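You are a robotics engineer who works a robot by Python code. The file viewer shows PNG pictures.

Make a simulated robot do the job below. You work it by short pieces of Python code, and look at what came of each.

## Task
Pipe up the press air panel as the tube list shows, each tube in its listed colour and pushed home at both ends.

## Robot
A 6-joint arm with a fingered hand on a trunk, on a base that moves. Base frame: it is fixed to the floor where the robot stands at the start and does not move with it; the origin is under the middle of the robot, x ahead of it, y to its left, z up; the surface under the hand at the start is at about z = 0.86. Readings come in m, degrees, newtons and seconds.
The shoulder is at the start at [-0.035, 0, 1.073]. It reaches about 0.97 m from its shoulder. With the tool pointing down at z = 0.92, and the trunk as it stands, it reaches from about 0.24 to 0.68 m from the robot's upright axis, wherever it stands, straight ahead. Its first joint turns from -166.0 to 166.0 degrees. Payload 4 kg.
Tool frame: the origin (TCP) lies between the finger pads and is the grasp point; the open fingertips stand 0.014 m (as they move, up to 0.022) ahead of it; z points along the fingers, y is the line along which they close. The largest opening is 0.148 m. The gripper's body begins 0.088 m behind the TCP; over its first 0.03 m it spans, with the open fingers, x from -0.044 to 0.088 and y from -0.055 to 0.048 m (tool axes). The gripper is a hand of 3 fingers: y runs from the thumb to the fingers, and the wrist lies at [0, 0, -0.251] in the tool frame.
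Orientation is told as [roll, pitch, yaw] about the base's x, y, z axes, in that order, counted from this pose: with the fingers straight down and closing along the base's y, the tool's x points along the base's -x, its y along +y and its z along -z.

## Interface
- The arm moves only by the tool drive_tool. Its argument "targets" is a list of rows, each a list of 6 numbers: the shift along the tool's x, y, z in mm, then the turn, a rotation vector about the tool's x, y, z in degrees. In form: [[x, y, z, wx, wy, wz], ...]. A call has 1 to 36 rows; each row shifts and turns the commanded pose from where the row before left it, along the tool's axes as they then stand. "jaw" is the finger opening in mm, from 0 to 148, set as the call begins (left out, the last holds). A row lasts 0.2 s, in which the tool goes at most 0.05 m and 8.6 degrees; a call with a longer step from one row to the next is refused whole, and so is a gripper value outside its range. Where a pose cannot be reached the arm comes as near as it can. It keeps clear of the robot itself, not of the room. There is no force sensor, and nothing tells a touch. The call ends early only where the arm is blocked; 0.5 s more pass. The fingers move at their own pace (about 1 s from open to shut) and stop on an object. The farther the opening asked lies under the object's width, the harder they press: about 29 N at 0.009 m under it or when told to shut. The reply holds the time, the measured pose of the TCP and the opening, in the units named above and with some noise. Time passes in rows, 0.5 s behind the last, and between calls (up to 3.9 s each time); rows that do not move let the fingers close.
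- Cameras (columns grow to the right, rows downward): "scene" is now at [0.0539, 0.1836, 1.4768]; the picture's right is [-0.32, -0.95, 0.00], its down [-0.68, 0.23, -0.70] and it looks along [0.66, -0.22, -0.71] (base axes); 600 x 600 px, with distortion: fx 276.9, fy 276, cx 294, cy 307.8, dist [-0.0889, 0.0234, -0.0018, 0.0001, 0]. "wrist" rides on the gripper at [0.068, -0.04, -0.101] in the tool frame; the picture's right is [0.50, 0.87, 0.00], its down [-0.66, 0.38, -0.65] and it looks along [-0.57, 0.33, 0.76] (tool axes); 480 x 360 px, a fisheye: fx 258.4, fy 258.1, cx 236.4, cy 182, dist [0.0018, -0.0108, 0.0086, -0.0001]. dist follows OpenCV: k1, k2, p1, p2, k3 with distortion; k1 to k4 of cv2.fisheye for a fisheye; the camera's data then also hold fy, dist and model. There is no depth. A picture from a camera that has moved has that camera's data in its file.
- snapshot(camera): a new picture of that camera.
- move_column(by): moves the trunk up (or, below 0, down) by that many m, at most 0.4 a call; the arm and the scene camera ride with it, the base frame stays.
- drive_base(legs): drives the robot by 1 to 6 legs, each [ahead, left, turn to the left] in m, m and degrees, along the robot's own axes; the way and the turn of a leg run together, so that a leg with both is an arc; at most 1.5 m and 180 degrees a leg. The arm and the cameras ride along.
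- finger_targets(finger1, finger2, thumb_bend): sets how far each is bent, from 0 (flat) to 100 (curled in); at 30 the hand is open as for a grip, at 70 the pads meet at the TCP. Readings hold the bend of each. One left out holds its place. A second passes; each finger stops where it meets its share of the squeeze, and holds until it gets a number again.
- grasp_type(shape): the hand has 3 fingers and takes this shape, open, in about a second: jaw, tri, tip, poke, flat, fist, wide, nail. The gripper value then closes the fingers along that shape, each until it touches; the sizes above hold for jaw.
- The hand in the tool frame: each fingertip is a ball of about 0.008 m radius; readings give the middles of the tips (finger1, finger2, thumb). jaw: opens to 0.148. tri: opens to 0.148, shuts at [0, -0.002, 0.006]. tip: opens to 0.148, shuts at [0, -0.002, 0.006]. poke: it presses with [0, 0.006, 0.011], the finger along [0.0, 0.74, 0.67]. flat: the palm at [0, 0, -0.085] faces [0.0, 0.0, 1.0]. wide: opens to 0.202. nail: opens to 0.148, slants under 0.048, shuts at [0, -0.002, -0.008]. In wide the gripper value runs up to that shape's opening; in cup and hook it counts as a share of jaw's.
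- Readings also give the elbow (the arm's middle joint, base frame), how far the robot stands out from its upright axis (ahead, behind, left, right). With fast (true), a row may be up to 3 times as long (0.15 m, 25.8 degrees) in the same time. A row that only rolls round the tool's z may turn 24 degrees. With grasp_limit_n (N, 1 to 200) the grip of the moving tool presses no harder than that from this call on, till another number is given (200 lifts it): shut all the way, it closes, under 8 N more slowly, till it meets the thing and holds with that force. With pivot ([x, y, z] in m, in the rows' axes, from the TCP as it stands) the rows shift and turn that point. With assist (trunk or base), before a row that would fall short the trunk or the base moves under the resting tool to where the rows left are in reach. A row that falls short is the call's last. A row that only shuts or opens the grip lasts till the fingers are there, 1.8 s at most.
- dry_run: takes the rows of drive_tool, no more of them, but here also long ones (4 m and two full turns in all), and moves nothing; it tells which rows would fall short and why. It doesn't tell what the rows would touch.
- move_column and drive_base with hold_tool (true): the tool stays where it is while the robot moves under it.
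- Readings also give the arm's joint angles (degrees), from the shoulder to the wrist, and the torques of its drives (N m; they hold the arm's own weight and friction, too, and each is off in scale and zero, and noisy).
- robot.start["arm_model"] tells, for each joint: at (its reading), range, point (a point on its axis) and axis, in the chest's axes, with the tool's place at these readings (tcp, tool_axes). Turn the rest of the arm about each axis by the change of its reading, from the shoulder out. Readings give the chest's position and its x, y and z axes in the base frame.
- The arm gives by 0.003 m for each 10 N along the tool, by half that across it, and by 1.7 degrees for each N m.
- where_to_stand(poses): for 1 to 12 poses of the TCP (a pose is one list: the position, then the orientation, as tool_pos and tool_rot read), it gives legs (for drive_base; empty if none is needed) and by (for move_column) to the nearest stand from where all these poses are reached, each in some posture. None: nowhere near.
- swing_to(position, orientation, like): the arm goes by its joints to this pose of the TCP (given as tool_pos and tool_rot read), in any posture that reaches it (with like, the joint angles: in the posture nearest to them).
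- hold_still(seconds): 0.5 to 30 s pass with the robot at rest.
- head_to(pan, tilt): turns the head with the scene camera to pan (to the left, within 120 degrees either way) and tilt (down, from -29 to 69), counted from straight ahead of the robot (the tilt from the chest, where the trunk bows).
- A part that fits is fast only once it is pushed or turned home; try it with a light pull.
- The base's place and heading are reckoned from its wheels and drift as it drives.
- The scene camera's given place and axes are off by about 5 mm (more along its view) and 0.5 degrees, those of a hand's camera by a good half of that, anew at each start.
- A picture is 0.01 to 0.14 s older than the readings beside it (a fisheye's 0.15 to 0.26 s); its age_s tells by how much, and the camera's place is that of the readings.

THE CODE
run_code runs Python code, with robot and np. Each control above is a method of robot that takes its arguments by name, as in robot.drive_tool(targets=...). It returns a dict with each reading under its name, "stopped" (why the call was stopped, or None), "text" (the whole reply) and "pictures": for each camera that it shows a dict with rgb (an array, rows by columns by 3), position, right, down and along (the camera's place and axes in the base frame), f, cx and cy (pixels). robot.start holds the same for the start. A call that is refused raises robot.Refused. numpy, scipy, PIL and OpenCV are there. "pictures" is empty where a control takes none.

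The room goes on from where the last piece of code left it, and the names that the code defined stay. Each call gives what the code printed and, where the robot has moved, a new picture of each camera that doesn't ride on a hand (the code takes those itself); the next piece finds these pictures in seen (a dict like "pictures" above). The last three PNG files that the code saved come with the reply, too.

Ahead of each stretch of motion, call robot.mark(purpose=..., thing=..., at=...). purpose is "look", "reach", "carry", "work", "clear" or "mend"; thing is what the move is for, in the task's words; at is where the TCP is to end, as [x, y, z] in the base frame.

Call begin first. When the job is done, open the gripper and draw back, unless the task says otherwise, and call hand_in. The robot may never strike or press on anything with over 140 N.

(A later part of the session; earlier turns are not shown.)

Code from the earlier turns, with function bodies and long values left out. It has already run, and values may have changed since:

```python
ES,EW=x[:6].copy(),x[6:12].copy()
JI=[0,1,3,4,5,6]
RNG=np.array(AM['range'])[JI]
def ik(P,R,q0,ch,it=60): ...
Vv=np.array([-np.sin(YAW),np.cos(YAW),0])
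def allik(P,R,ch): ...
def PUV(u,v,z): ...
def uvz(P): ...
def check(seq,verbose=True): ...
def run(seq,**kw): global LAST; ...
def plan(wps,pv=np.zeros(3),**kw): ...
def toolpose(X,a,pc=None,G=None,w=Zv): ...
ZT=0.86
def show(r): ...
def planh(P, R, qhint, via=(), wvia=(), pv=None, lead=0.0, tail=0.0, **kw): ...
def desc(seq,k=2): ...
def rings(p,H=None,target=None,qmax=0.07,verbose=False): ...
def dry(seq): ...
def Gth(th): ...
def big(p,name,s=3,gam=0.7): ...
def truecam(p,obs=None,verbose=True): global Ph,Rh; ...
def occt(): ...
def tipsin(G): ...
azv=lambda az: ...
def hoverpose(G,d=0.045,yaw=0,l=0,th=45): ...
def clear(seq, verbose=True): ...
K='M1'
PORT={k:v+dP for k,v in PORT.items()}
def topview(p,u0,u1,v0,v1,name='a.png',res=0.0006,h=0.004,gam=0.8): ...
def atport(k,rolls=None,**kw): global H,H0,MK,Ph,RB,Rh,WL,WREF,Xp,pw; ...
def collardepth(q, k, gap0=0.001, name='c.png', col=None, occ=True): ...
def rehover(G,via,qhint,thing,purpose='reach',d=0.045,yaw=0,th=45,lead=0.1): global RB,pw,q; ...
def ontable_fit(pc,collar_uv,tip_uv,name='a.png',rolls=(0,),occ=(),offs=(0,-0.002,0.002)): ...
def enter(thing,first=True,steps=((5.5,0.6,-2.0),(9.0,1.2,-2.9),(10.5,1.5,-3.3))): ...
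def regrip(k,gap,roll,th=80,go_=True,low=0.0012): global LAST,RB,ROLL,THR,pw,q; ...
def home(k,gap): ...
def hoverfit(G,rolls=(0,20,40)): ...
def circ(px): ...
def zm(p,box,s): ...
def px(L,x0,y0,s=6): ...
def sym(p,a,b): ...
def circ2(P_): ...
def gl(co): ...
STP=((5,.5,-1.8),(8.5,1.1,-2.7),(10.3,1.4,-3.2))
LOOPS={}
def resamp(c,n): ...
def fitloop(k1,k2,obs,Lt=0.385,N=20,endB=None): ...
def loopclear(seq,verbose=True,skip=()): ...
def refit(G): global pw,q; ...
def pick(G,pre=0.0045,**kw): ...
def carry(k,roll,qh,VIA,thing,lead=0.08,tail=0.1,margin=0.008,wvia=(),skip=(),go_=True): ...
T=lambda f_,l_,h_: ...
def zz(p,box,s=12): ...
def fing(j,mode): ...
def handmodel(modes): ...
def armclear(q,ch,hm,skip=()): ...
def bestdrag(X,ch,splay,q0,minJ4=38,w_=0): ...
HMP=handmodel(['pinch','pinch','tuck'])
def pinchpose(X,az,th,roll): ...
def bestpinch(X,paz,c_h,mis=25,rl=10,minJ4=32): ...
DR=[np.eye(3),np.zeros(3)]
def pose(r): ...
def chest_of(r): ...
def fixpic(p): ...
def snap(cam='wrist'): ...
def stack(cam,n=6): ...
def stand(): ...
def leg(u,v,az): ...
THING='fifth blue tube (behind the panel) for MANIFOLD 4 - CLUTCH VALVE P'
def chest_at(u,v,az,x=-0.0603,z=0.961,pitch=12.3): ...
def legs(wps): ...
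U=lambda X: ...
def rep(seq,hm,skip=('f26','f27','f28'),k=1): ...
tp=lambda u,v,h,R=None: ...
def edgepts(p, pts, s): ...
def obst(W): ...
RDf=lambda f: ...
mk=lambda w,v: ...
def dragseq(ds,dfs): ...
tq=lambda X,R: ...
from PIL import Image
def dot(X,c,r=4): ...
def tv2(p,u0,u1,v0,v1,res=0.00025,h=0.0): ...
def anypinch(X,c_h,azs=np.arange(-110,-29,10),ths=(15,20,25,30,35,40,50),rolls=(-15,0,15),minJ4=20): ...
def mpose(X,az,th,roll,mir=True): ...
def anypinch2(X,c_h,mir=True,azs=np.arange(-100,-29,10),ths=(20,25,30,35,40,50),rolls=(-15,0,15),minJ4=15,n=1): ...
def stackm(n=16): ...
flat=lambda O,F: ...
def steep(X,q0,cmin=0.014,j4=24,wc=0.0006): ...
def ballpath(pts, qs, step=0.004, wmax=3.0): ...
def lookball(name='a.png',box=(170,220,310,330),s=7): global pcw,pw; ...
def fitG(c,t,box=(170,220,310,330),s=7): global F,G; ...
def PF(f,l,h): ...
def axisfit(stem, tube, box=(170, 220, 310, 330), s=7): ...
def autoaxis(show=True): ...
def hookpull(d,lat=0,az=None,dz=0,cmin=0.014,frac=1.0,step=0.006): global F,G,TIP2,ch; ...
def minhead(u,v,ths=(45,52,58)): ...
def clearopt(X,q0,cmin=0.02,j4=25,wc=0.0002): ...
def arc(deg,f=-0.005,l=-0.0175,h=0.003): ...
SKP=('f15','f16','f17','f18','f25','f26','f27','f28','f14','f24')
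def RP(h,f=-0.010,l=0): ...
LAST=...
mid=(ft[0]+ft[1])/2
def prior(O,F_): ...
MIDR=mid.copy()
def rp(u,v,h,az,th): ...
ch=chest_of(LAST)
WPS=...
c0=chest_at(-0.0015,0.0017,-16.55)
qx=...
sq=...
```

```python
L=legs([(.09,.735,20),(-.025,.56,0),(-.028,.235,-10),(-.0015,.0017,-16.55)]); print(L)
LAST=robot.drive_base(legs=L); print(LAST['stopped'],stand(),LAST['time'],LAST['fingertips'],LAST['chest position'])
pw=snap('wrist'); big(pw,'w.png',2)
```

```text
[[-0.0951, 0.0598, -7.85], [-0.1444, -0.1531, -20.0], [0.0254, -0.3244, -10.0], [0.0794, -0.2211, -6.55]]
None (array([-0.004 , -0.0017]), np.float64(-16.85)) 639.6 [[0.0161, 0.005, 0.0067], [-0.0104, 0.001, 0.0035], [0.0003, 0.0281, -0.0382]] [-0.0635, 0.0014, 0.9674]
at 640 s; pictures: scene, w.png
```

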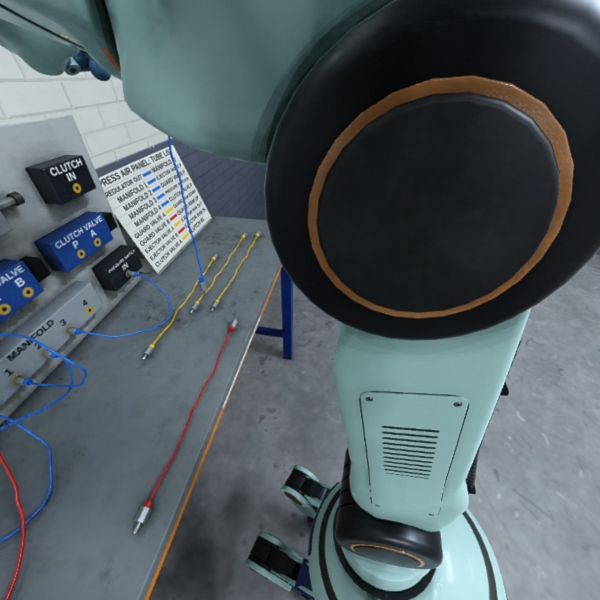

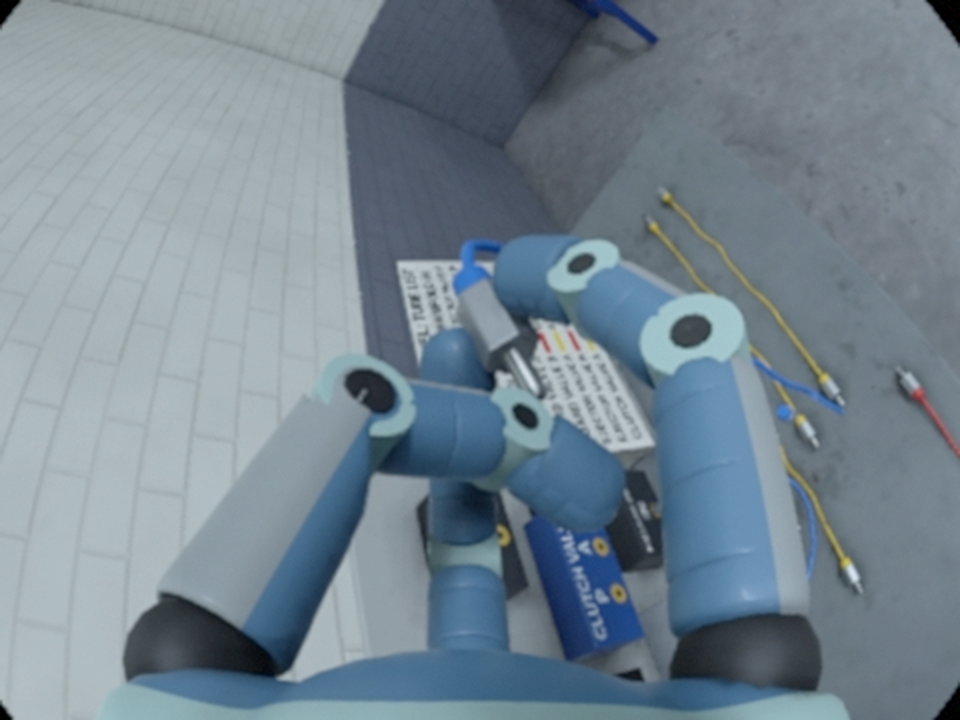

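```python
print(DR, ES)
ps=stack('scene',8); pw=stack('wrist',8)
o=rings(ps,verbose=True); print(o)
ow=rings(pw,verbose=True); print(ow)
topview(ps,.24,.64,-.55,.2,res=0.0007)
```

```text
[array([[1., 0., 0.],
       [0., 1., 0.],
       [0., 0., 1.]]), array([-0.0023, -0.0028, -0.    ])] [ 0.0026 -0.0012  0.0063 -0.0063  0.0055 -0.0015]
  M4 [-5.7 -0.7] q 0.037 r 9.81 True
  EB [-5.2  0. ] q 0.019 r 9.77 True
  CP [-5.9 -0. ] q 0.017 r 9.76 True
  CA [-6.2  0.1] q 0.018 r 9.84 True
  CI [-6.2  0.5] q 0.018 r 9.8 True
{'M4': array([ 89.3937, 309.8412]), 'EB': array([ 27.7297, 291.7949]), 'CP': array([ 80.7985, 253.5444]), 'CA': array([ 97.0932, 241.8421]), 'CI': array([ 76.5932, 187.7137])}
  CP [-3.6 -0.5] q 0.023 r 10.01 True
  CA [-3.8 -0. ] q 0.019 r 9.98 True
{'CP': array([308.9234, 296.4114]), 'CA': array([299.983 , 273.0865])}
at 645 s; pictures: a.png
```

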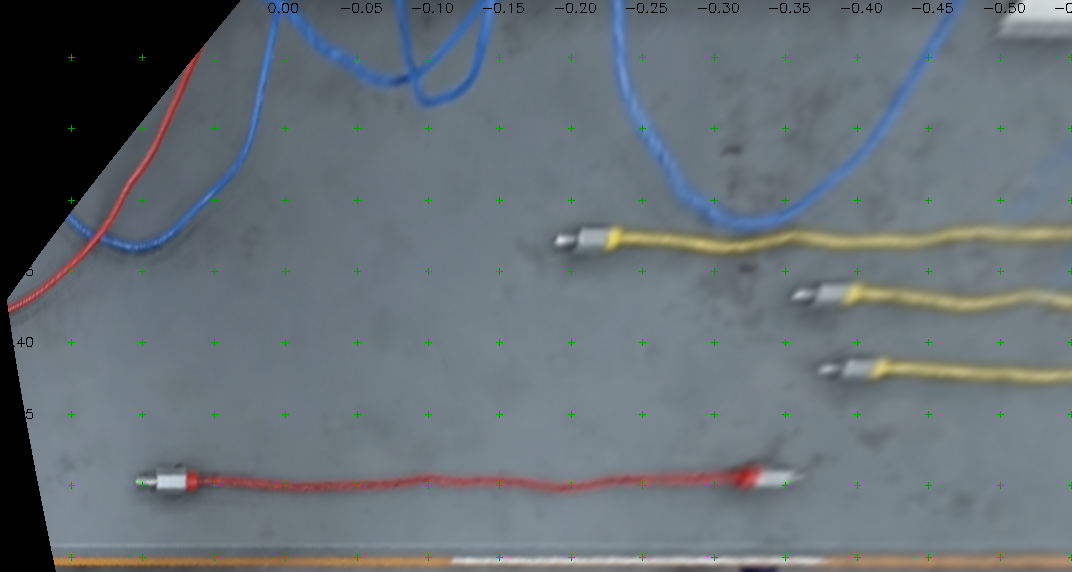

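```python
DR[1]=DR[1]+Vv*0.0045
print(list(LOOPS) if isinstance(LOOPS,dict) else len(LOOPS))
ps=snap('scene'); pw=snap('wrist'); print(ps['age_s'] if 'age_s' in ps else '')
LAYP=[rp(.345,-.42,.47,-90,75),rp(.337,-.455,.41,-90,72),rp(.340,-.37,.33,-90,68),rp(.345,-.275,.24,-90,64),rp(.35,-.185,.15,-90,59),rp(.355,-.12,.07,-90,54),rp(.357,-.092,.02,-90,52),rp(.357,-.09,.0125,-90,52)]
sq=plan(LAYP,MIDR,w=6,v=0.028); print(len(sq)); desc(sq); print(check(sq)); clear(sq); loopclear(sq)
```

```text
['EP-M1', 'M2-GP', 'REG-MIN', 'M3-PS']
0.044
30
[ 0.361 -0.287  1.376] az -91 el 30 roll 0
[ 0.358 -0.334  1.37 ] az -90 el 30 roll 0
[ 0.353 -0.385  1.35 ] az -90 el 30 roll 0
[ 0.346 -0.428  1.318] az -90 el 29 roll 0
[ 0.34  -0.454  1.27 ] az -90 el 27 roll 0
[ 0.341 -0.425  1.227] az -90 el 25 roll 0
[ 0.343 -0.379  1.195] az -90 el 23 roll 0
[ 0.345 -0.339  1.158] az -90 el 22 roll 0
[ 0.347 -0.299  1.12 ] az -90 el 20 roll 0
[ 0.349 -0.259  1.082] az -90 el 18 roll 0
[ 0.351 -0.219  1.044] az -90 el 16 roll 0
[ 0.353 -0.181  1.004] az -90 el 14 roll 0
[ 0.356 -0.145  0.963] az -90 el 11 roll 0
[ 0.359 -0.112  0.918] az -90 el 9 roll 0
[ 0.36  -0.089  0.876] az -90 el 7 roll 0
[ 0.36  -0.088  0.869] az -90 el 7 roll 0
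rows 30 ok True ikerr 0.0 qend [-32.  12. 123. 120. -72. 146.] min [-32.  -9.  70. 102. -91.  74.] max [ 18.  12. 123. 120. -57. 146.] step [5. 3. 4. 2. 5. 4.] zmin 0.8597 umax 0.4191
True
panel clearance mm 202.0 (0, 'body')
loop EP-M1 36 mm (25, 'body', [0.437, -0.054, 1.019])
at 650 s; pictures: none, as the robot has not moved
```

```python
robot.mark(purpose='carry',thing=THING,at=sq[-1][0].round(3).tolist())
if dry(sq):
    run(sq)
    LAST=robot.finger_targets(finger1=62,finger2=62); show(LAST)
    pw=stack('wrist',6); big(pw,'w.png',2); q=truecam(pw)
```

```text
t 656.0 err mm [2.5 0.4 1.2] deg 0.23 q [-32.3, 12.1, 0.0, 122.2, 119.5, -72.1, 145.7]
657.3 fingers [65.0, 62.0, 100.0] [[0.014, 0.0108, 0.0059], [-0.021, 0.011, 0.0042], [0.0002, 0.028, -0.0387]] 0.0355
rings ['M4'] true-read uvz mm [-2.9  0.7 -0.3] deg 0.22
at 658 s; pictures: scene, w.png
```

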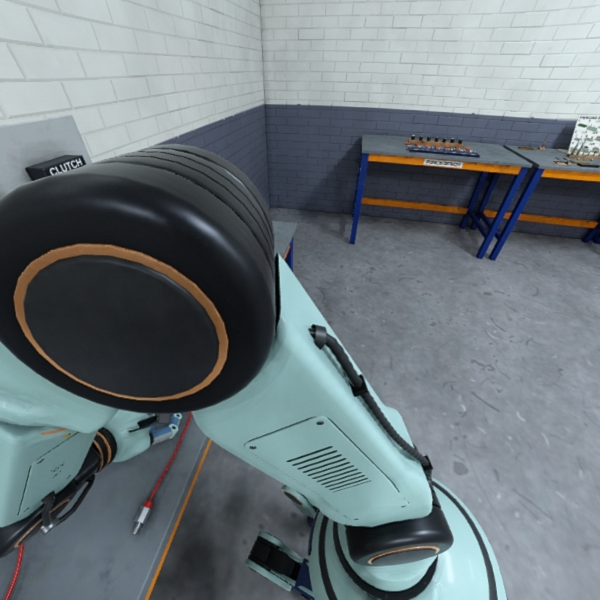

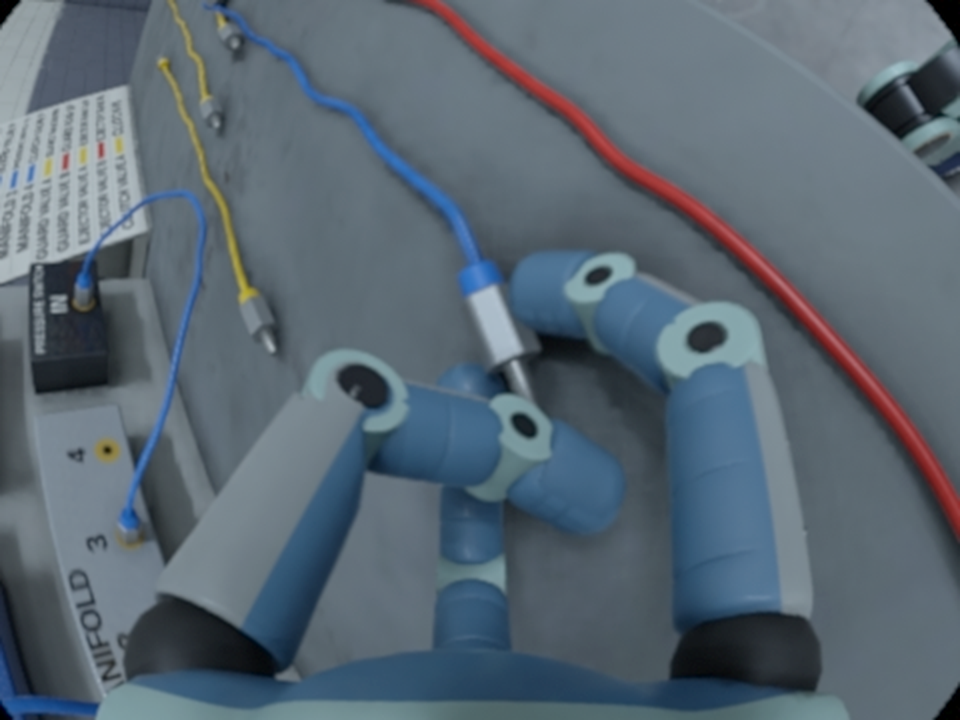

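```python
THING='blue tube MANIFOLD 4 - CLUTCH VALVE P'
G=ontable_fit(q,(239,132),(263,198),occ=occt(),rolls=(0,20,40),name='a.png'); tipsin(G)
ch=chest_of(LAST); print(allik(*hoverpose(G),ch))
Image.fromarray(tv2(q,.26,.50,-.58,-.05,res=0.0005,h=0.004)).save('b.png')
print(STP)
```

```text
O uvz [ 0.3601 -0.0804  0.8663] az 70.5 init az 69.4 roll 54 rms 7.7
tips in plug frame (fwd,left,up) [[-9.7, 12.1, 2.1], [3.3, -20.4, 3.2]] hand yaw vs plug -19.2
[array([ 29.,   9., 113.,  46.,  78.,  40.]), array([  29.,    9.,  113., -134.,  -78., -140.])]
((5, 0.5, -1.8), (8.5, 1.1, -2.7), (10.3, 1.4, -3.2))
at 658 s; pictures: a.png, b.png
```

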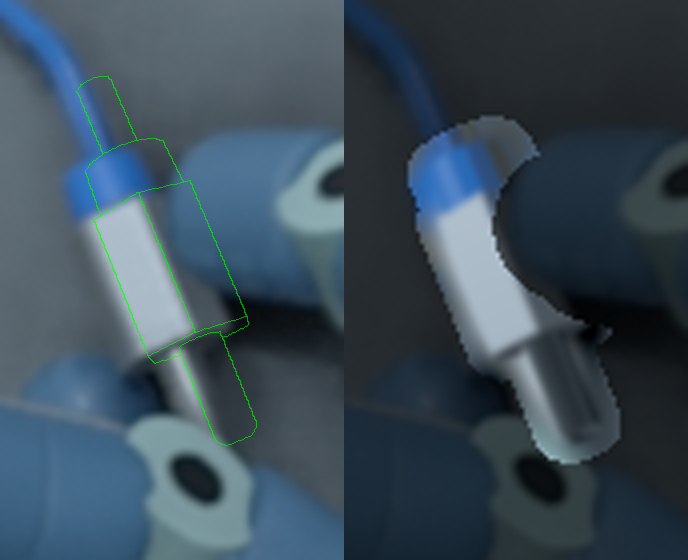

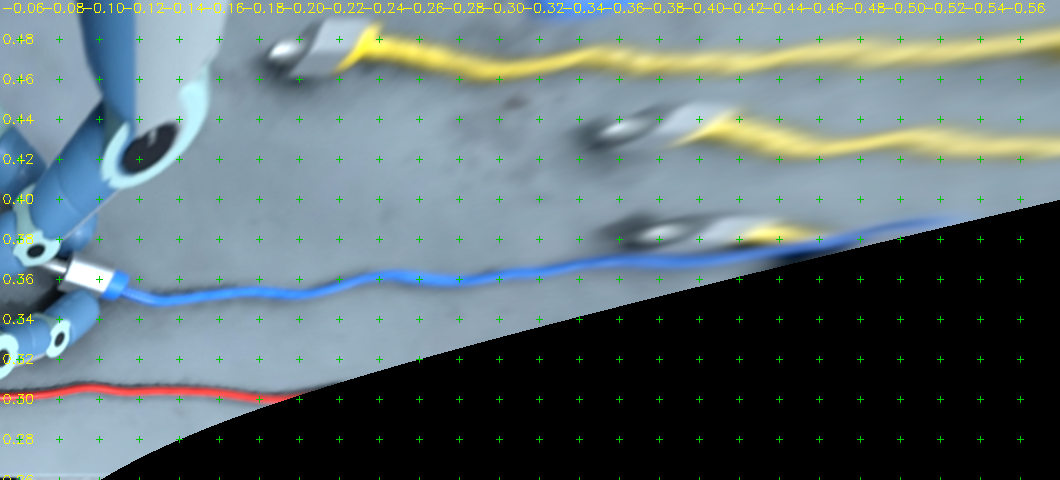

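```python
G=dict(O=PUV(.3635,-.081,ZT+.0072),a=azv(70),roll=0)
qh=[29,9,113,46,78,40]; VIA=[PUV(.357,-.088,.915),PUV(.35,-.10,.955)]
P,R=hoverpose(G); sq=planh(P,R,np.array(qh,float),via=VIA,lead=0.15); desc(sq); check(sq); clear(sq); m=loopclear(sq); print(m, loopclear([hoverpose(G,0)]))
```

```text
[ 0.361 -0.088  0.881] az -90 el 7 roll 1
[ 0.359 -0.088  0.898] az -80 el 3 roll 3
[ 0.358 -0.088  0.908] az -66 el -1 roll 5
[ 0.357 -0.088  0.918] az -51 el -2 roll 6
[ 0.355 -0.09   0.932] az -37 el 0 roll 6
[ 0.352 -0.094  0.946] az -22 el 2 roll 2
[ 0.35  -0.099  0.954] az -8 el 3 roll -3
[ 0.349 -0.103  0.954] az 5 el 0 roll -8
[ 0.349 -0.107  0.948] az 20 el -3 roll -9
[ 0.348 -0.112  0.939] az 34 el -6 roll -8
[ 0.348 -0.116  0.927] az 49 el -5 roll -4
[ 0.348 -0.12   0.912] az 63 el -2 roll -1
[ 0.348 -0.123  0.905] az 70 el 0 roll 0
[ 0.348 -0.123  0.905] az 70 el 0 roll 0
rows 25 ok False ikerr 0.0001 qend [ 28.   9. 113.  47.  77.  41.] min [-33. -28. 113.  47. -72.  41.] max [ 29.  12. 148. 120.  77. 146.] step [5. 5. 4. 7. 8. 8.] zmin 0.8707 umax 0.424
panel clearance mm 197.1 (24, 'cam')
0.05862119784784606 0.08434284121745711
at 658 s; pictures: none, as the robot has not moved
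```

```python
VIA=[PUV(.359,-.092,.915),PUV(.395,-.135,.955)]
sq=planh(P,R,np.array(qh,float),via=VIA,lead=0.15); ok=check(sq); m=loopclear(sq); print(m)
if ok and m>0.02:
    rehover(G,VIA,qh,THING,lead=0.15); show(LAST); G=hoverfit(G)
```

```text
rows 25 ok True ikerr 0.0 qend [ 28.   9. 113.  47.  77.  41.] min [-32. -20. 113.  47. -72.  41.] max [ 28.  12. 142. 120.  77. 146.] step [5. 5. 4. 6. 8. 6.] zmin 0.8708 umax 0.424
0.058090544090173224
t 663.4 err mm [-2.3 -1.2 -0.6] deg 0.35 q [28.7, 9.3, 0.0, 113.5, 47.0, 77.1, 40.0]
rings [] true-read uvz mm [-0.1 -1.6 -0.4] deg 0.18
663.4 fingers [62.0, 62.0, 99.0] [[0.0209, 0.0108, 0.0058], [-0.0201, 0.0114, 0.0063], [-0.0007, 0.028, -0.0379]] 0.0368
O uvz [ 0.3625 -0.0809  0.8684] az 71.1 init az 70.0 roll 73 rms 3.6
tips in plug frame (fwd,left,up) [[-48.8, -19.2, 34.3], [-48.0, 21.8, 33.3]] hand yaw vs plug -1.3
at 663 s; pictures: scene, w.png, a.png
```

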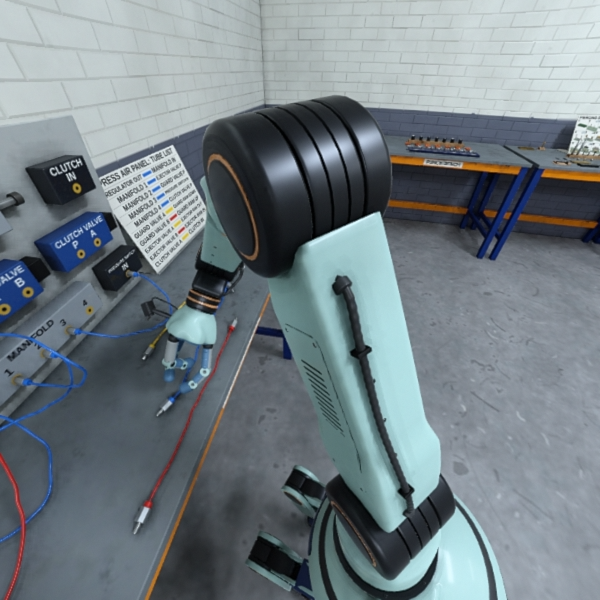

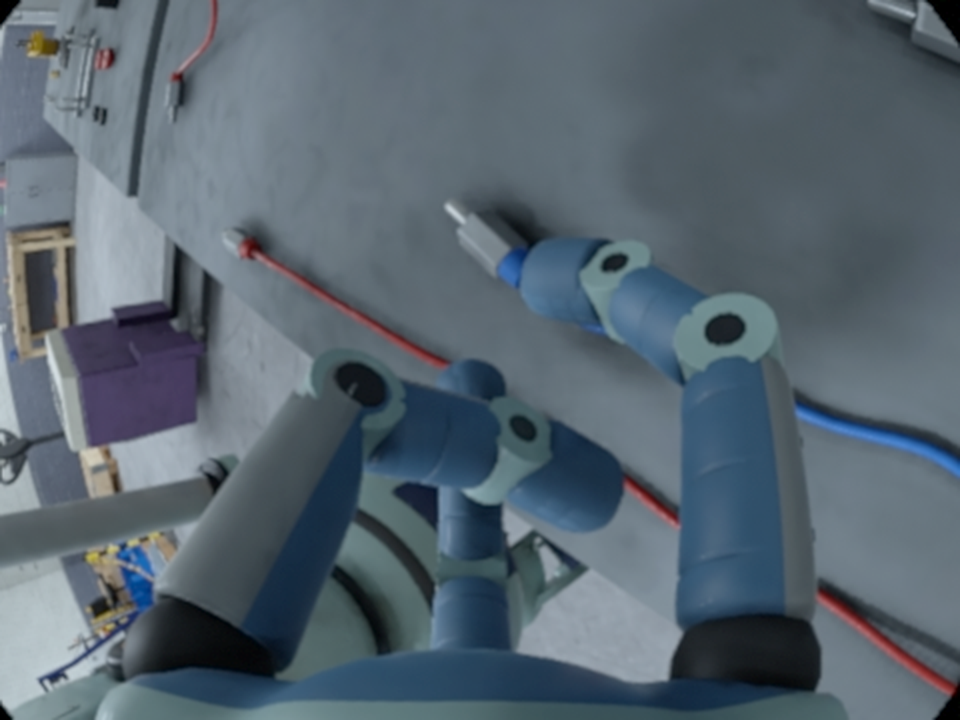

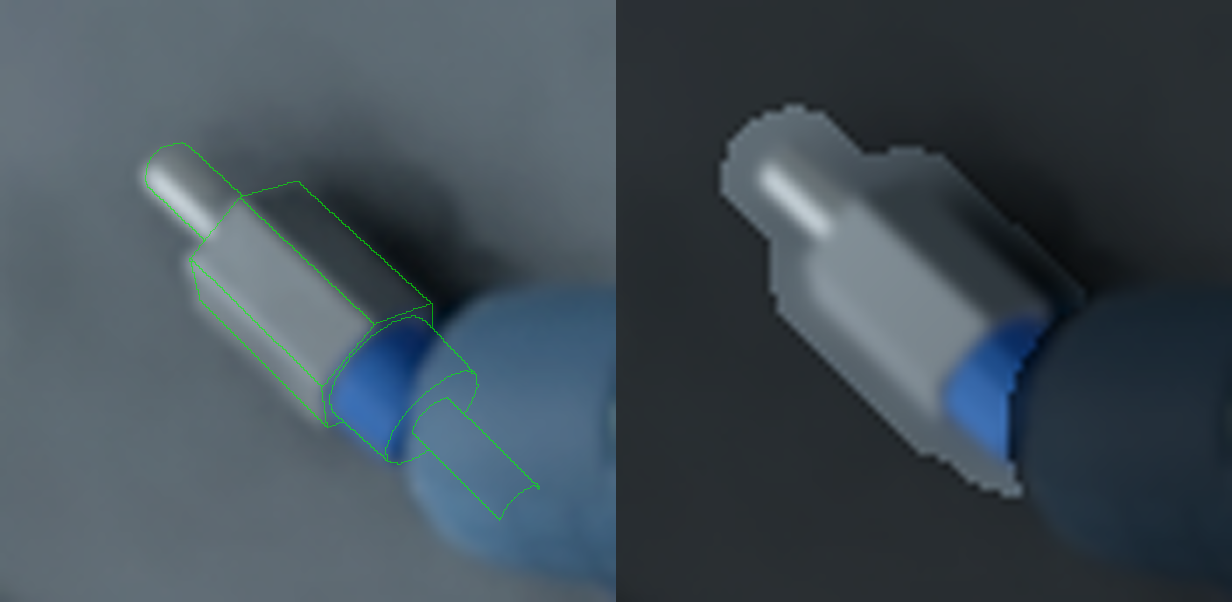

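```python
COL='blue'
robot.mark(purpose='reach',thing=THING,at=hoverpose(G,0)[0].round(3).tolist())
G=pick(G,pre=0.0048)
```

```text
t 665.4 err mm [0.7 1.7 3.9] deg 0.25 q [23.4, 11.4, 0.0, 116.4, 49.2, 71.3, 38.7]
bench force [ -2.5  -1.4 -12.4]
rings [] true-read uvz mm [-0.6 -1.5  1.4] deg 0.19
O uvz [ 0.3623 -0.0797  0.8695] az 71.2 init az 71.7 roll 73 rms 4.9
tips in plug frame (fwd,left,up) [[-14.6, -19.4, 1.6], [-16.1, 18.3, 1.5]] hand yaw vs plug 0.1
666.3 fingers [66.0, 66.0, 100.0] [[0.0138, 0.0055, 0.0072], [-0.0136, 0.0053, 0.0073], [-0.0007, 0.028, -0.0379]] 0.0376
667.3 fingers [68.0, 68.0, 100.0] [[0.0131, 0.001, 0.0059], [-0.013, 0.0014, 0.0061], [-0.0007, 0.028, -0.0379]] 0.038
pinch in plug frame mm [-12.2   0.2   0.7] yaw,pitch [-1.2  5. ] roll 9 tip(G) [31.1 -0.8  6.4] rms 4.82
at 667 s; pictures: scene, a.png, b.png
```

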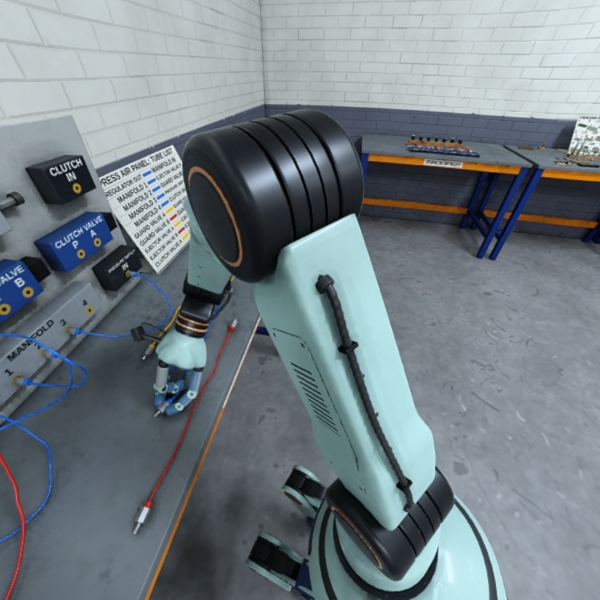

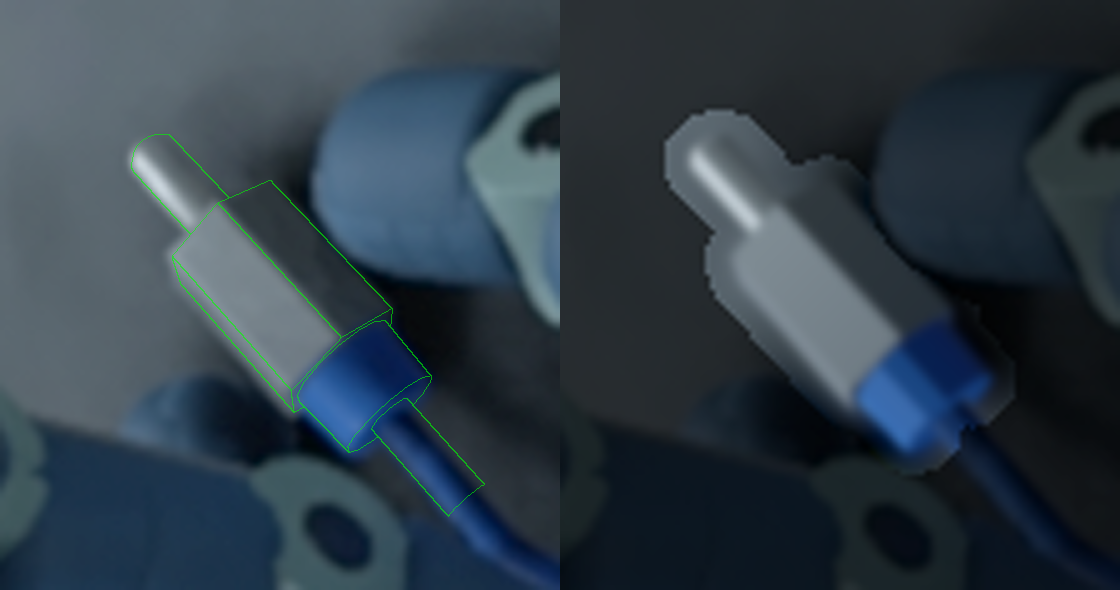

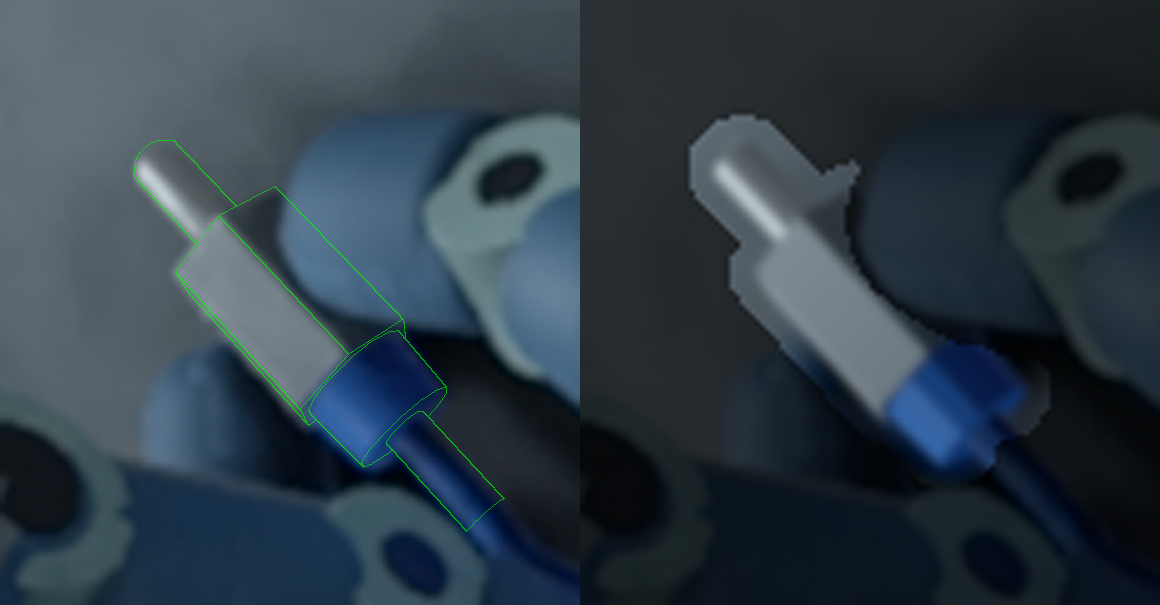

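```python
print({k:uvz(PORT[k]).round(3).tolist() for k in PORT})
print(np.array([uvz(x) for x in LOOPS['M3-PS'][::4]]).round(3))
```

```text
{'REG': [0.621, 0.183, 0.942], 'MIN': [0.621, 0.023, 0.942], 'M1': [0.621, -0.042, 0.942], 'M2': [0.621, -0.107, 0.942], 'M3': [0.621, -0.172, 0.942], 'M4': [0.621, -0.237, 0.942], 'PS': [0.621, -0.387, 0.942], 'GP': [0.621, 0.151, 1.062], 'GA': [0.621, 0.103, 1.062], 'GB': [0.621, 0.055, 1.062], 'EP': [0.621, -0.059, 1.062], 'EA': [0.621, -0.107, 1.062], 'EB': [0.621, -0.155, 1.062], 'CP': [0.621, -0.291, 1.062], 'CA': [0.621, -0.343, 1.062], 'GU': [0.621, 0.172, 1.182], 'GD': [0.621, 0.073, 1.182], 'EO': [0.621, -0.082, 1.182], 'EI': [0.621, -0.172, 1.182], 'CI': [0.621, -0.357, 1.182]}
[[ 0.59  -0.172  0.942]
 [ 0.565 -0.173  0.935]
 [ 0.542 -0.178  0.924]
 [ 0.522 -0.189  0.913]
 [ 0.505 -0.206  0.903]
 [ 0.491 -0.225  0.893]
 [ 0.48  -0.247  0.883]
 [ 0.473 -0.271  0.877]
 [ 0.476 -0.296  0.876]
 [ 0.486 -0.319  0.881]
 [ 0.497 -0.341  0.889]
 [ 0.509 -0.361  0.9  ]
 [ 0.528 -0.373  0.912]
 [ 0.549 -0.382  0.925]
 [ 0.571 -0.387  0.937]]
at 667 s; pictures: none, as the robot has not moved
```

```python
VIA=[PUV(.365,-.11,.915),PUV(.43,-.19,.965),PUV(.53,-.235,.955)]
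carry('M4',0,[20,35,80,55,28,108],VIA,THING,go_=False)
```

```text
[array([ 14.,  14.,  94.,  45.,  32., 116.]), array([  14.,   14.,   94., -135.,  -32.,  -64.])]
[ 0.359 -0.093  0.875] az 71 el -1 roll -1
[ 0.364 -0.108  0.913] az 63 el -6 roll -4
[ 0.382 -0.14   0.942] az 49 el -10 roll -6
[ 0.417 -0.181  0.963] az 34 el -11 roll -7
[ 0.468 -0.21   0.963] az 20 el -10 roll -6
[ 0.524 -0.233  0.956] az 7 el -7 roll -3
[ 0.568 -0.238  0.942] az 1 el -5 roll 0
[ 0.576 -0.237  0.939] az 1 el -5 roll 0
rows 14 ok True ikerr 0.0 qend [ 14.  14.  94.  45.  32. 116.] min [14. -3. 94. 45. 32. 39.] max [ 25.  14. 118.  49.  71. 116.] step [2. 4. 3. 0. 4. 8.] zmin 0.8656 umax 0.5833
panel clearance mm 37.8 (13, 'f21')
loop M3-PS 24 mm (13, 'f2', [0.553, -0.175, 0.93])
loops 0.024
at 667 s; pictures: none, as the robot has not moved
```

```python
e=carry('M4',0,[14,14,94,45,32,116],VIA,THING); print(e)
```

```text
[array([ 14.,  14.,  94.,  45.,  32., 116.]), array([  14.,   14.,   94., -135.,  -32.,  -64.])]
[ 0.359 -0.093  0.875] az 71 el -1 roll -1
[ 0.364 -0.108  0.913] az 63 el -6 roll -4
[ 0.382 -0.14   0.942] az 49 el -10 roll -6
[ 0.417 -0.181  0.963] az 34 el -11 roll -7
[ 0.468 -0.21   0.963] az 20 el -10 roll -6
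[ 0.524 -0.233  0.956] az 7 el -7 roll -3
[ 0.568 -0.238  0.942] az 1 el -5 roll 0
[ 0.576 -0.237  0.939] az 1 el -5 roll 0
rows 14 ok True ikerr 0.0 qend [ 14.  14.  94.  45.  32. 116.] min [14. -3. 94. 45. 32. 39.] max [ 25.  14. 118.  49.  71. 116.] step [2. 4. 3. 0. 4. 8.] zmin 0.8656 umax 0.5833
panel clearance mm 37.8 (13, 'f21')
loop M3-PS 24 mm (13, 'f2', [0.553, -0.175, 0.93])
loops 0.024
t 670.6 err mm [-1.6 -1.1  0.4] deg 0.22 q [13.8, 14.5, 0.0, 93.9, 45.3, 31.8, 116.0]
670.6 fingers [68.0, 68.0, 100.0] [[0.0131, 0.001, 0.0059], [-0.013, 0.0014, 0.0061], [-0.0007, 0.028, -0.0379]] 0.0378
pinch in plug frame mm [-11.7   0.1   1.2] yaw,pitch [0.6 4. ] roll 8 tip(G) [30.7  0.1  5.4] rms 3.33
  M4 [ 0.9 -1.8] q 0.038 r 9.67 True
rings ['M4'] cam shift uvz mm [ 0.8 -0.   0.5] res px [-0.02 -0.01]
tip-port uvz mm [-15.6  -1.   -1.9] yaw,pitch [ 1.5 -0.8]
patches ['M4', 'EA', 'M3l', 'M4l']
[-15.5912  -0.9716  -1.8585]
at 671 s; pictures: scene, b.png, w.png
```

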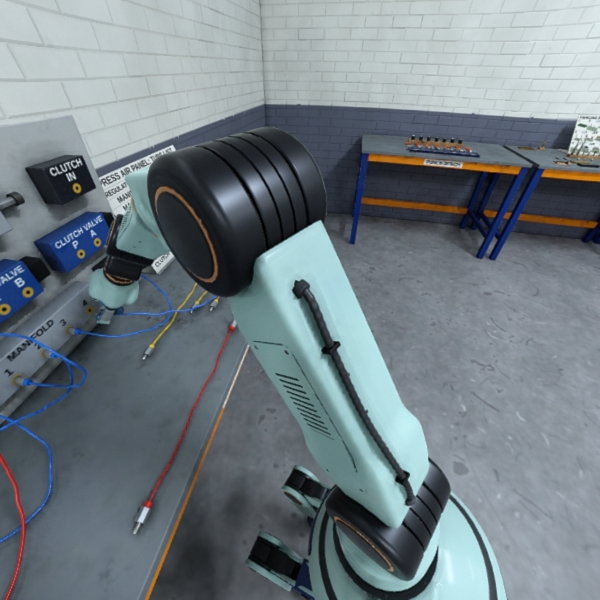

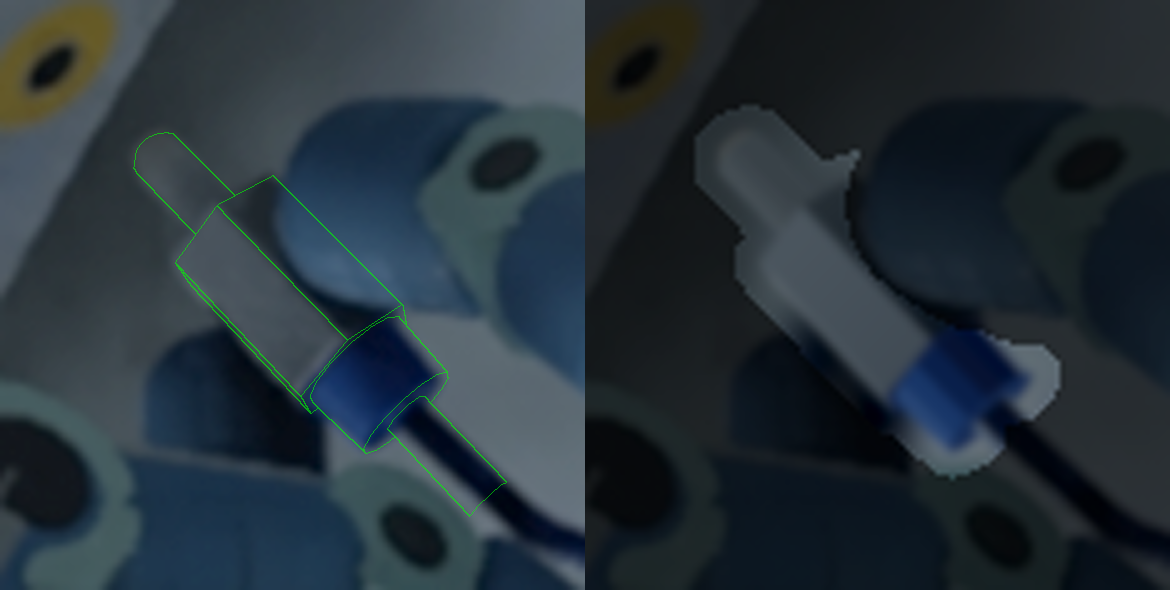

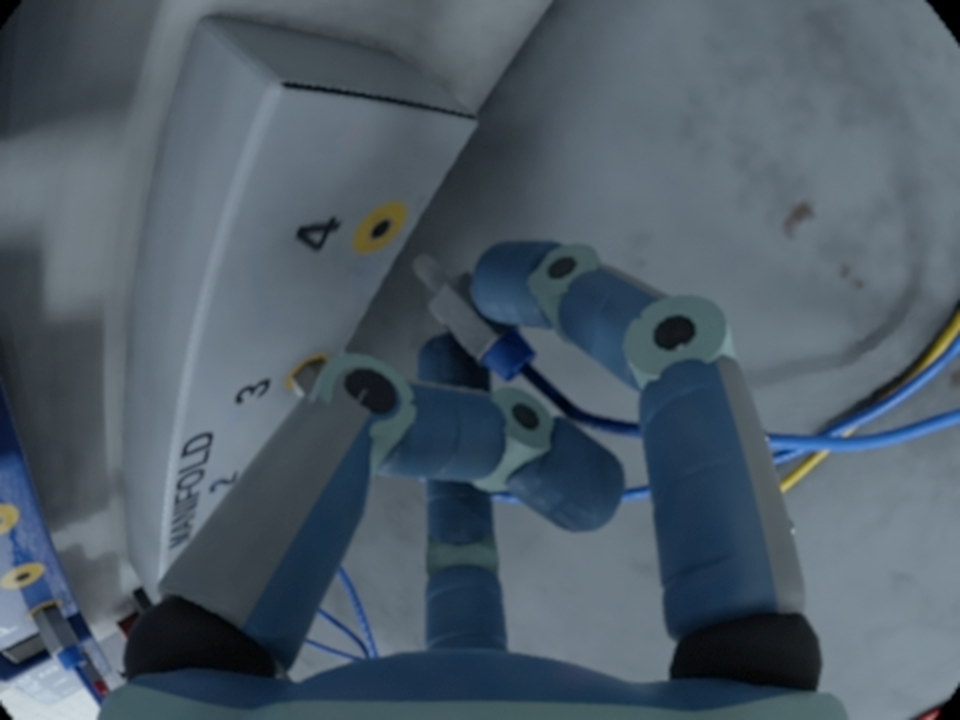

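```python
e=atport(K,yaw0=2.0,sy=1.5,pitch0=4,sp=2)
dep=enter(THING,steps=STP); print(dep)
```

```text
670.6 fingers [68.0, 68.0, 100.0] [[0.0131, 0.001, 0.0059], [-0.013, 0.0014, 0.0061], [-0.0007, 0.028, -0.0379]] 0.0378
pinch in plug frame mm [-11.7   0.1   1.2] yaw,pitch [0.7 4. ] roll 9 tip(G) [30.6  0.2  5.4] rms 3.39
  M4 [ 0.9 -1.8] q 0.039 r 9.67 True
rings ['M4'] cam shift uvz mm [ 0.8 -0.1  0.5] res px [-0.02 -0.01]
tip-port uvz mm [-15.6  -0.9  -1.8] yaw,pitch [ 1.7 -0.8]
patches ['M4', 'EA', 'M3l', 'M4l']
t 672.0 err mm [ 0.7  0.7 -1. ] deg 0.39 q [12.3, 16.0, 0.0, 91.4, 43.1, 30.3, 120.6]
mouth hand [ 2.1 -0.6  0. ] collar shift fwd,side [-0.2 -0.1] cc 0.986 depth 1.9 F [0.3 0.7 0.3]
t 672.9 err mm [-1.2 -0.7  1.2] deg 0.0 q [12.1, 16.2, 0.0, 90.9, 42.4, 30.4, 121.5]
5 hand [3.7 0.  1.3] collar shift fwd,side [-0.6  0. ] cc 0.989 depth 3.1 F [3.  1.6 0.9]
t 673.8 err mm [-0.1 -0.5 -0.6] deg 0.0 q [11.8, 16.7, 0.0, 90.0, 41.8, 30.5, 122.2]
8.5 hand [8.2 0.1 1.1] collar shift fwd,side [-1.3 -0.3] cc 0.992 depth 7.0 F [3.7 1.4 1.3]
6.986628285015314
at 674 s; pictures: scene, b.png, w.png, a.png
```

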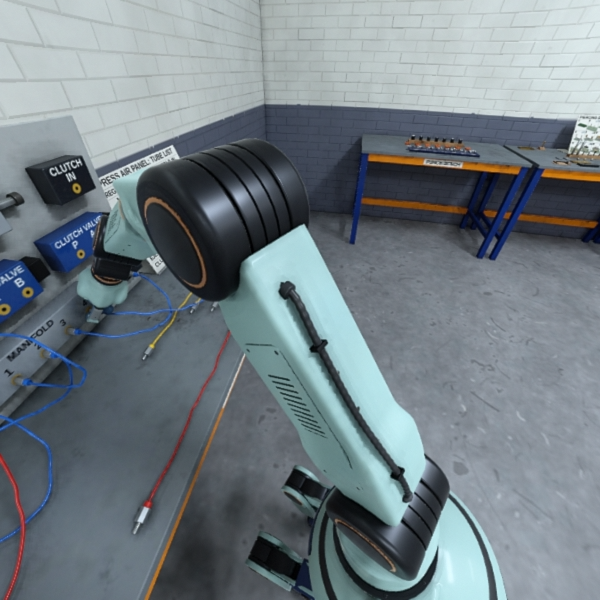

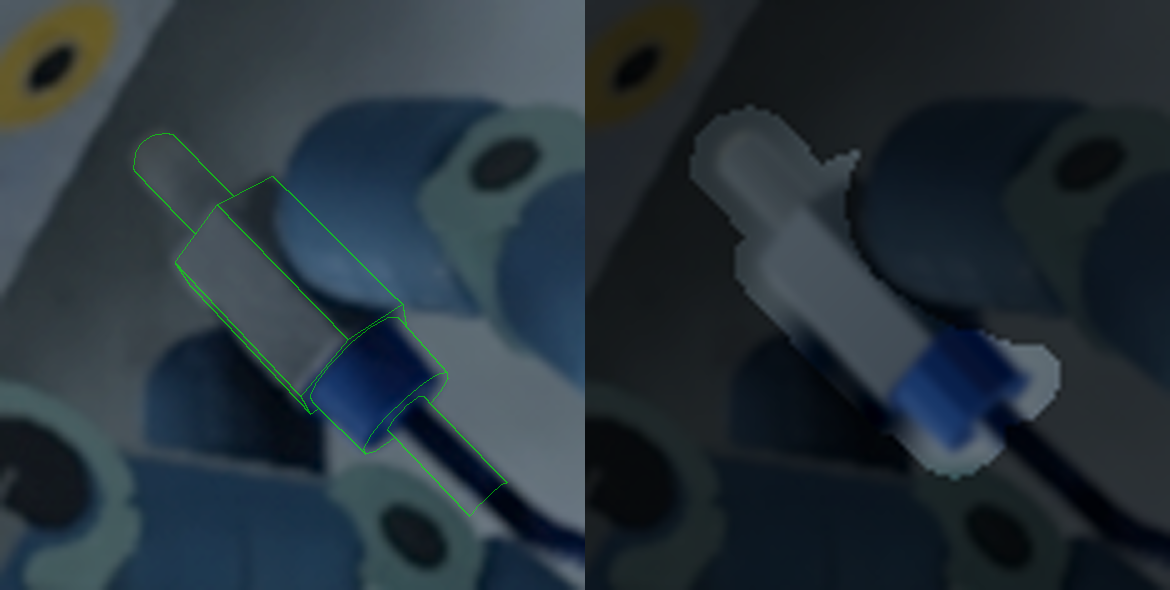

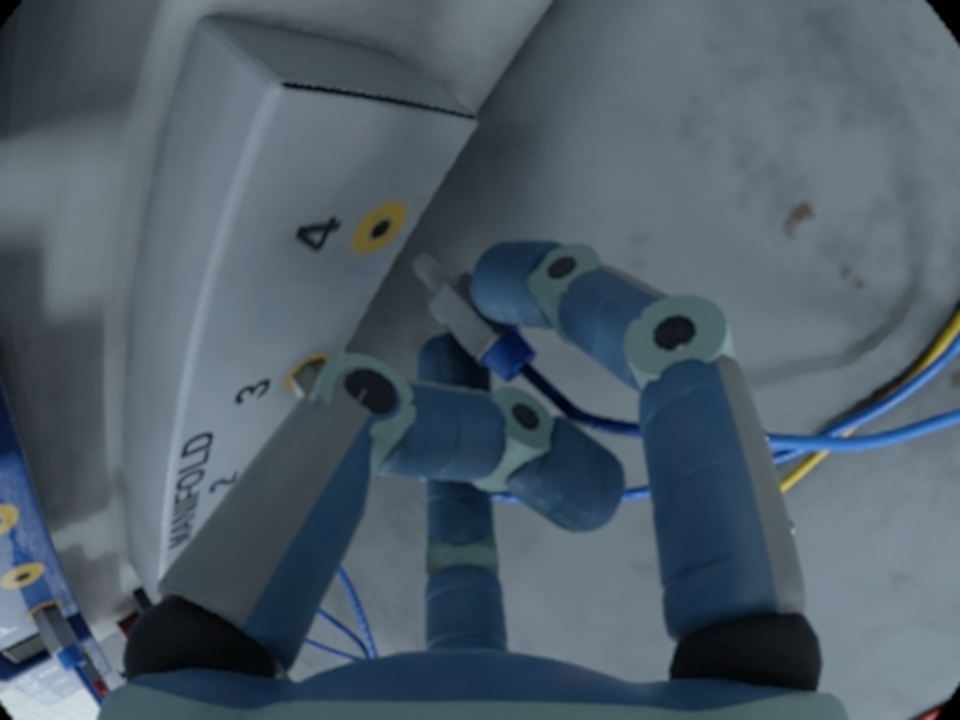

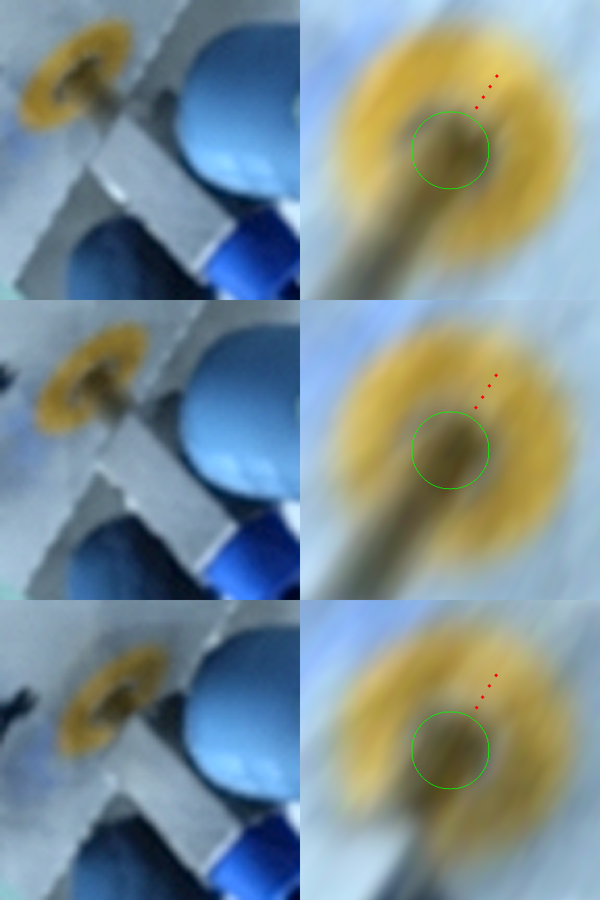

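```python
print(regrip(K,0.007,-10,th=80,go_=False))
regrip(K,0.007,-10,th=80); pw=stack('wrist',3); big(pw,'w.png',2)
```

```text
rows 9 ok True ikerr 0.0 qend [ 17.  20. 117. 140.  56.  13.] min [12. 11. 90. 42. 26. 13.] max [ 17.  20. 117. 140.  56. 122.] step [ 1.  3.  5. 19.  7. 20.] zmin 0.9079 umax 0.5903
True
t 677.8 err mm [0.5 1.2 0.4] deg 0.2 q [17.3, 19.8, 0.0, 116.9, 139.7, 56.1, 13.1]
rings ['EA', 'EB'] true-read uvz mm [ 0.4 -3.2 -0.2] deg 0.18
P3 [-35.9  -1.1  -0.7]
at 678 s; pictures: scene, c.png, w.png
```

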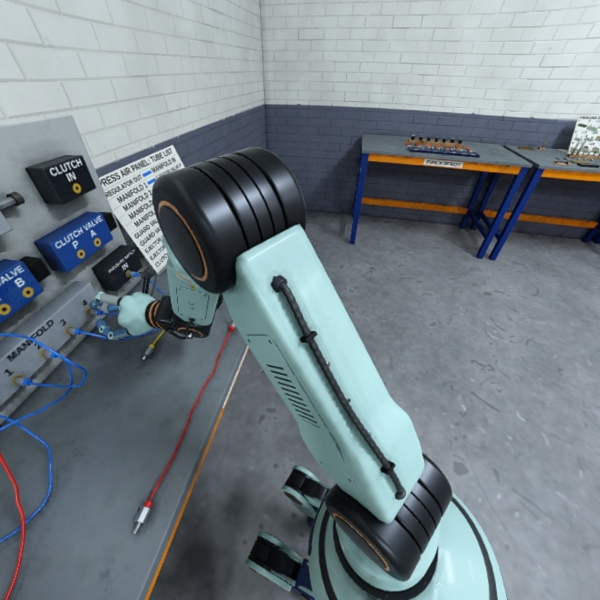

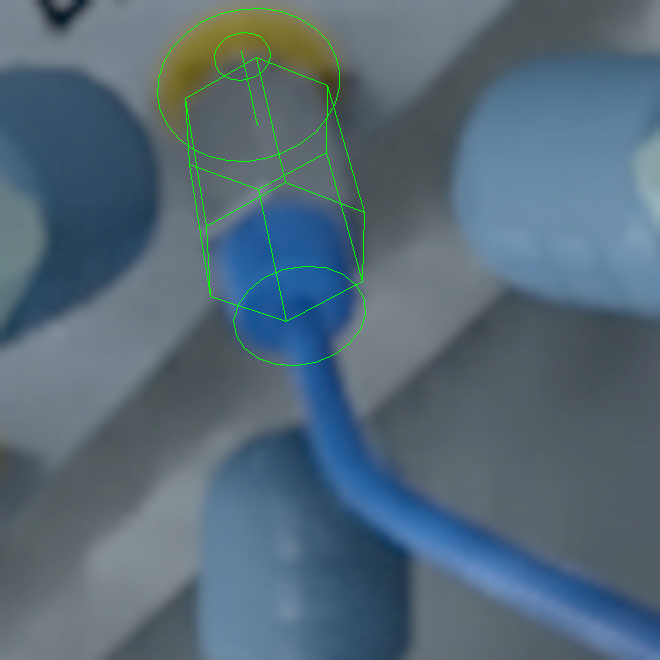

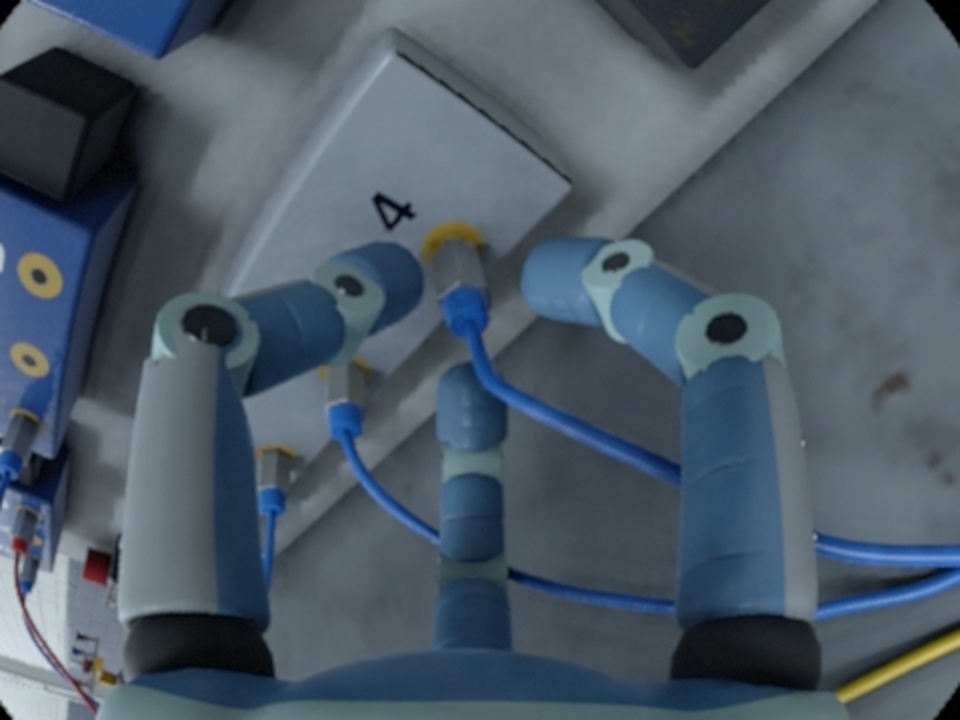

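```python
f=home(K,0.0065); print(f); g=collardepth(q,K,name='a.png')
```

```text
trim [-0.4  0.9 -0.5]
679.1 jaw [68.0, 68.0, 69.0] [[0.0101, 0.0061, 0.0072], [-0.0089, 0.0051, 0.0069], [0.0, -0.0121, 0.0077]] 0.003
F [-1.   0.3  1. ] P3 [-37.5  -0.2  -0.6] tips u [-37.4 -37.5 -33.7]
680.6 jaw [71.0, 70.0, 69.0] [[0.0054, 0.0024, 0.0045], [-0.0068, 0.004, 0.0049], [0.0005, -0.007, 0.004]] 0.0044
F [27.5  0.8  0.6] P3 [-32.8  -1.3   0.9] tips u [-34.7 -34.7 -33.5]
[27.5  0.8  0.6]
M4 gap mm -0.1 off [-0.  0.] rms 4.4
at 681 s; pictures: scene, b.png, c.png, a.png
```

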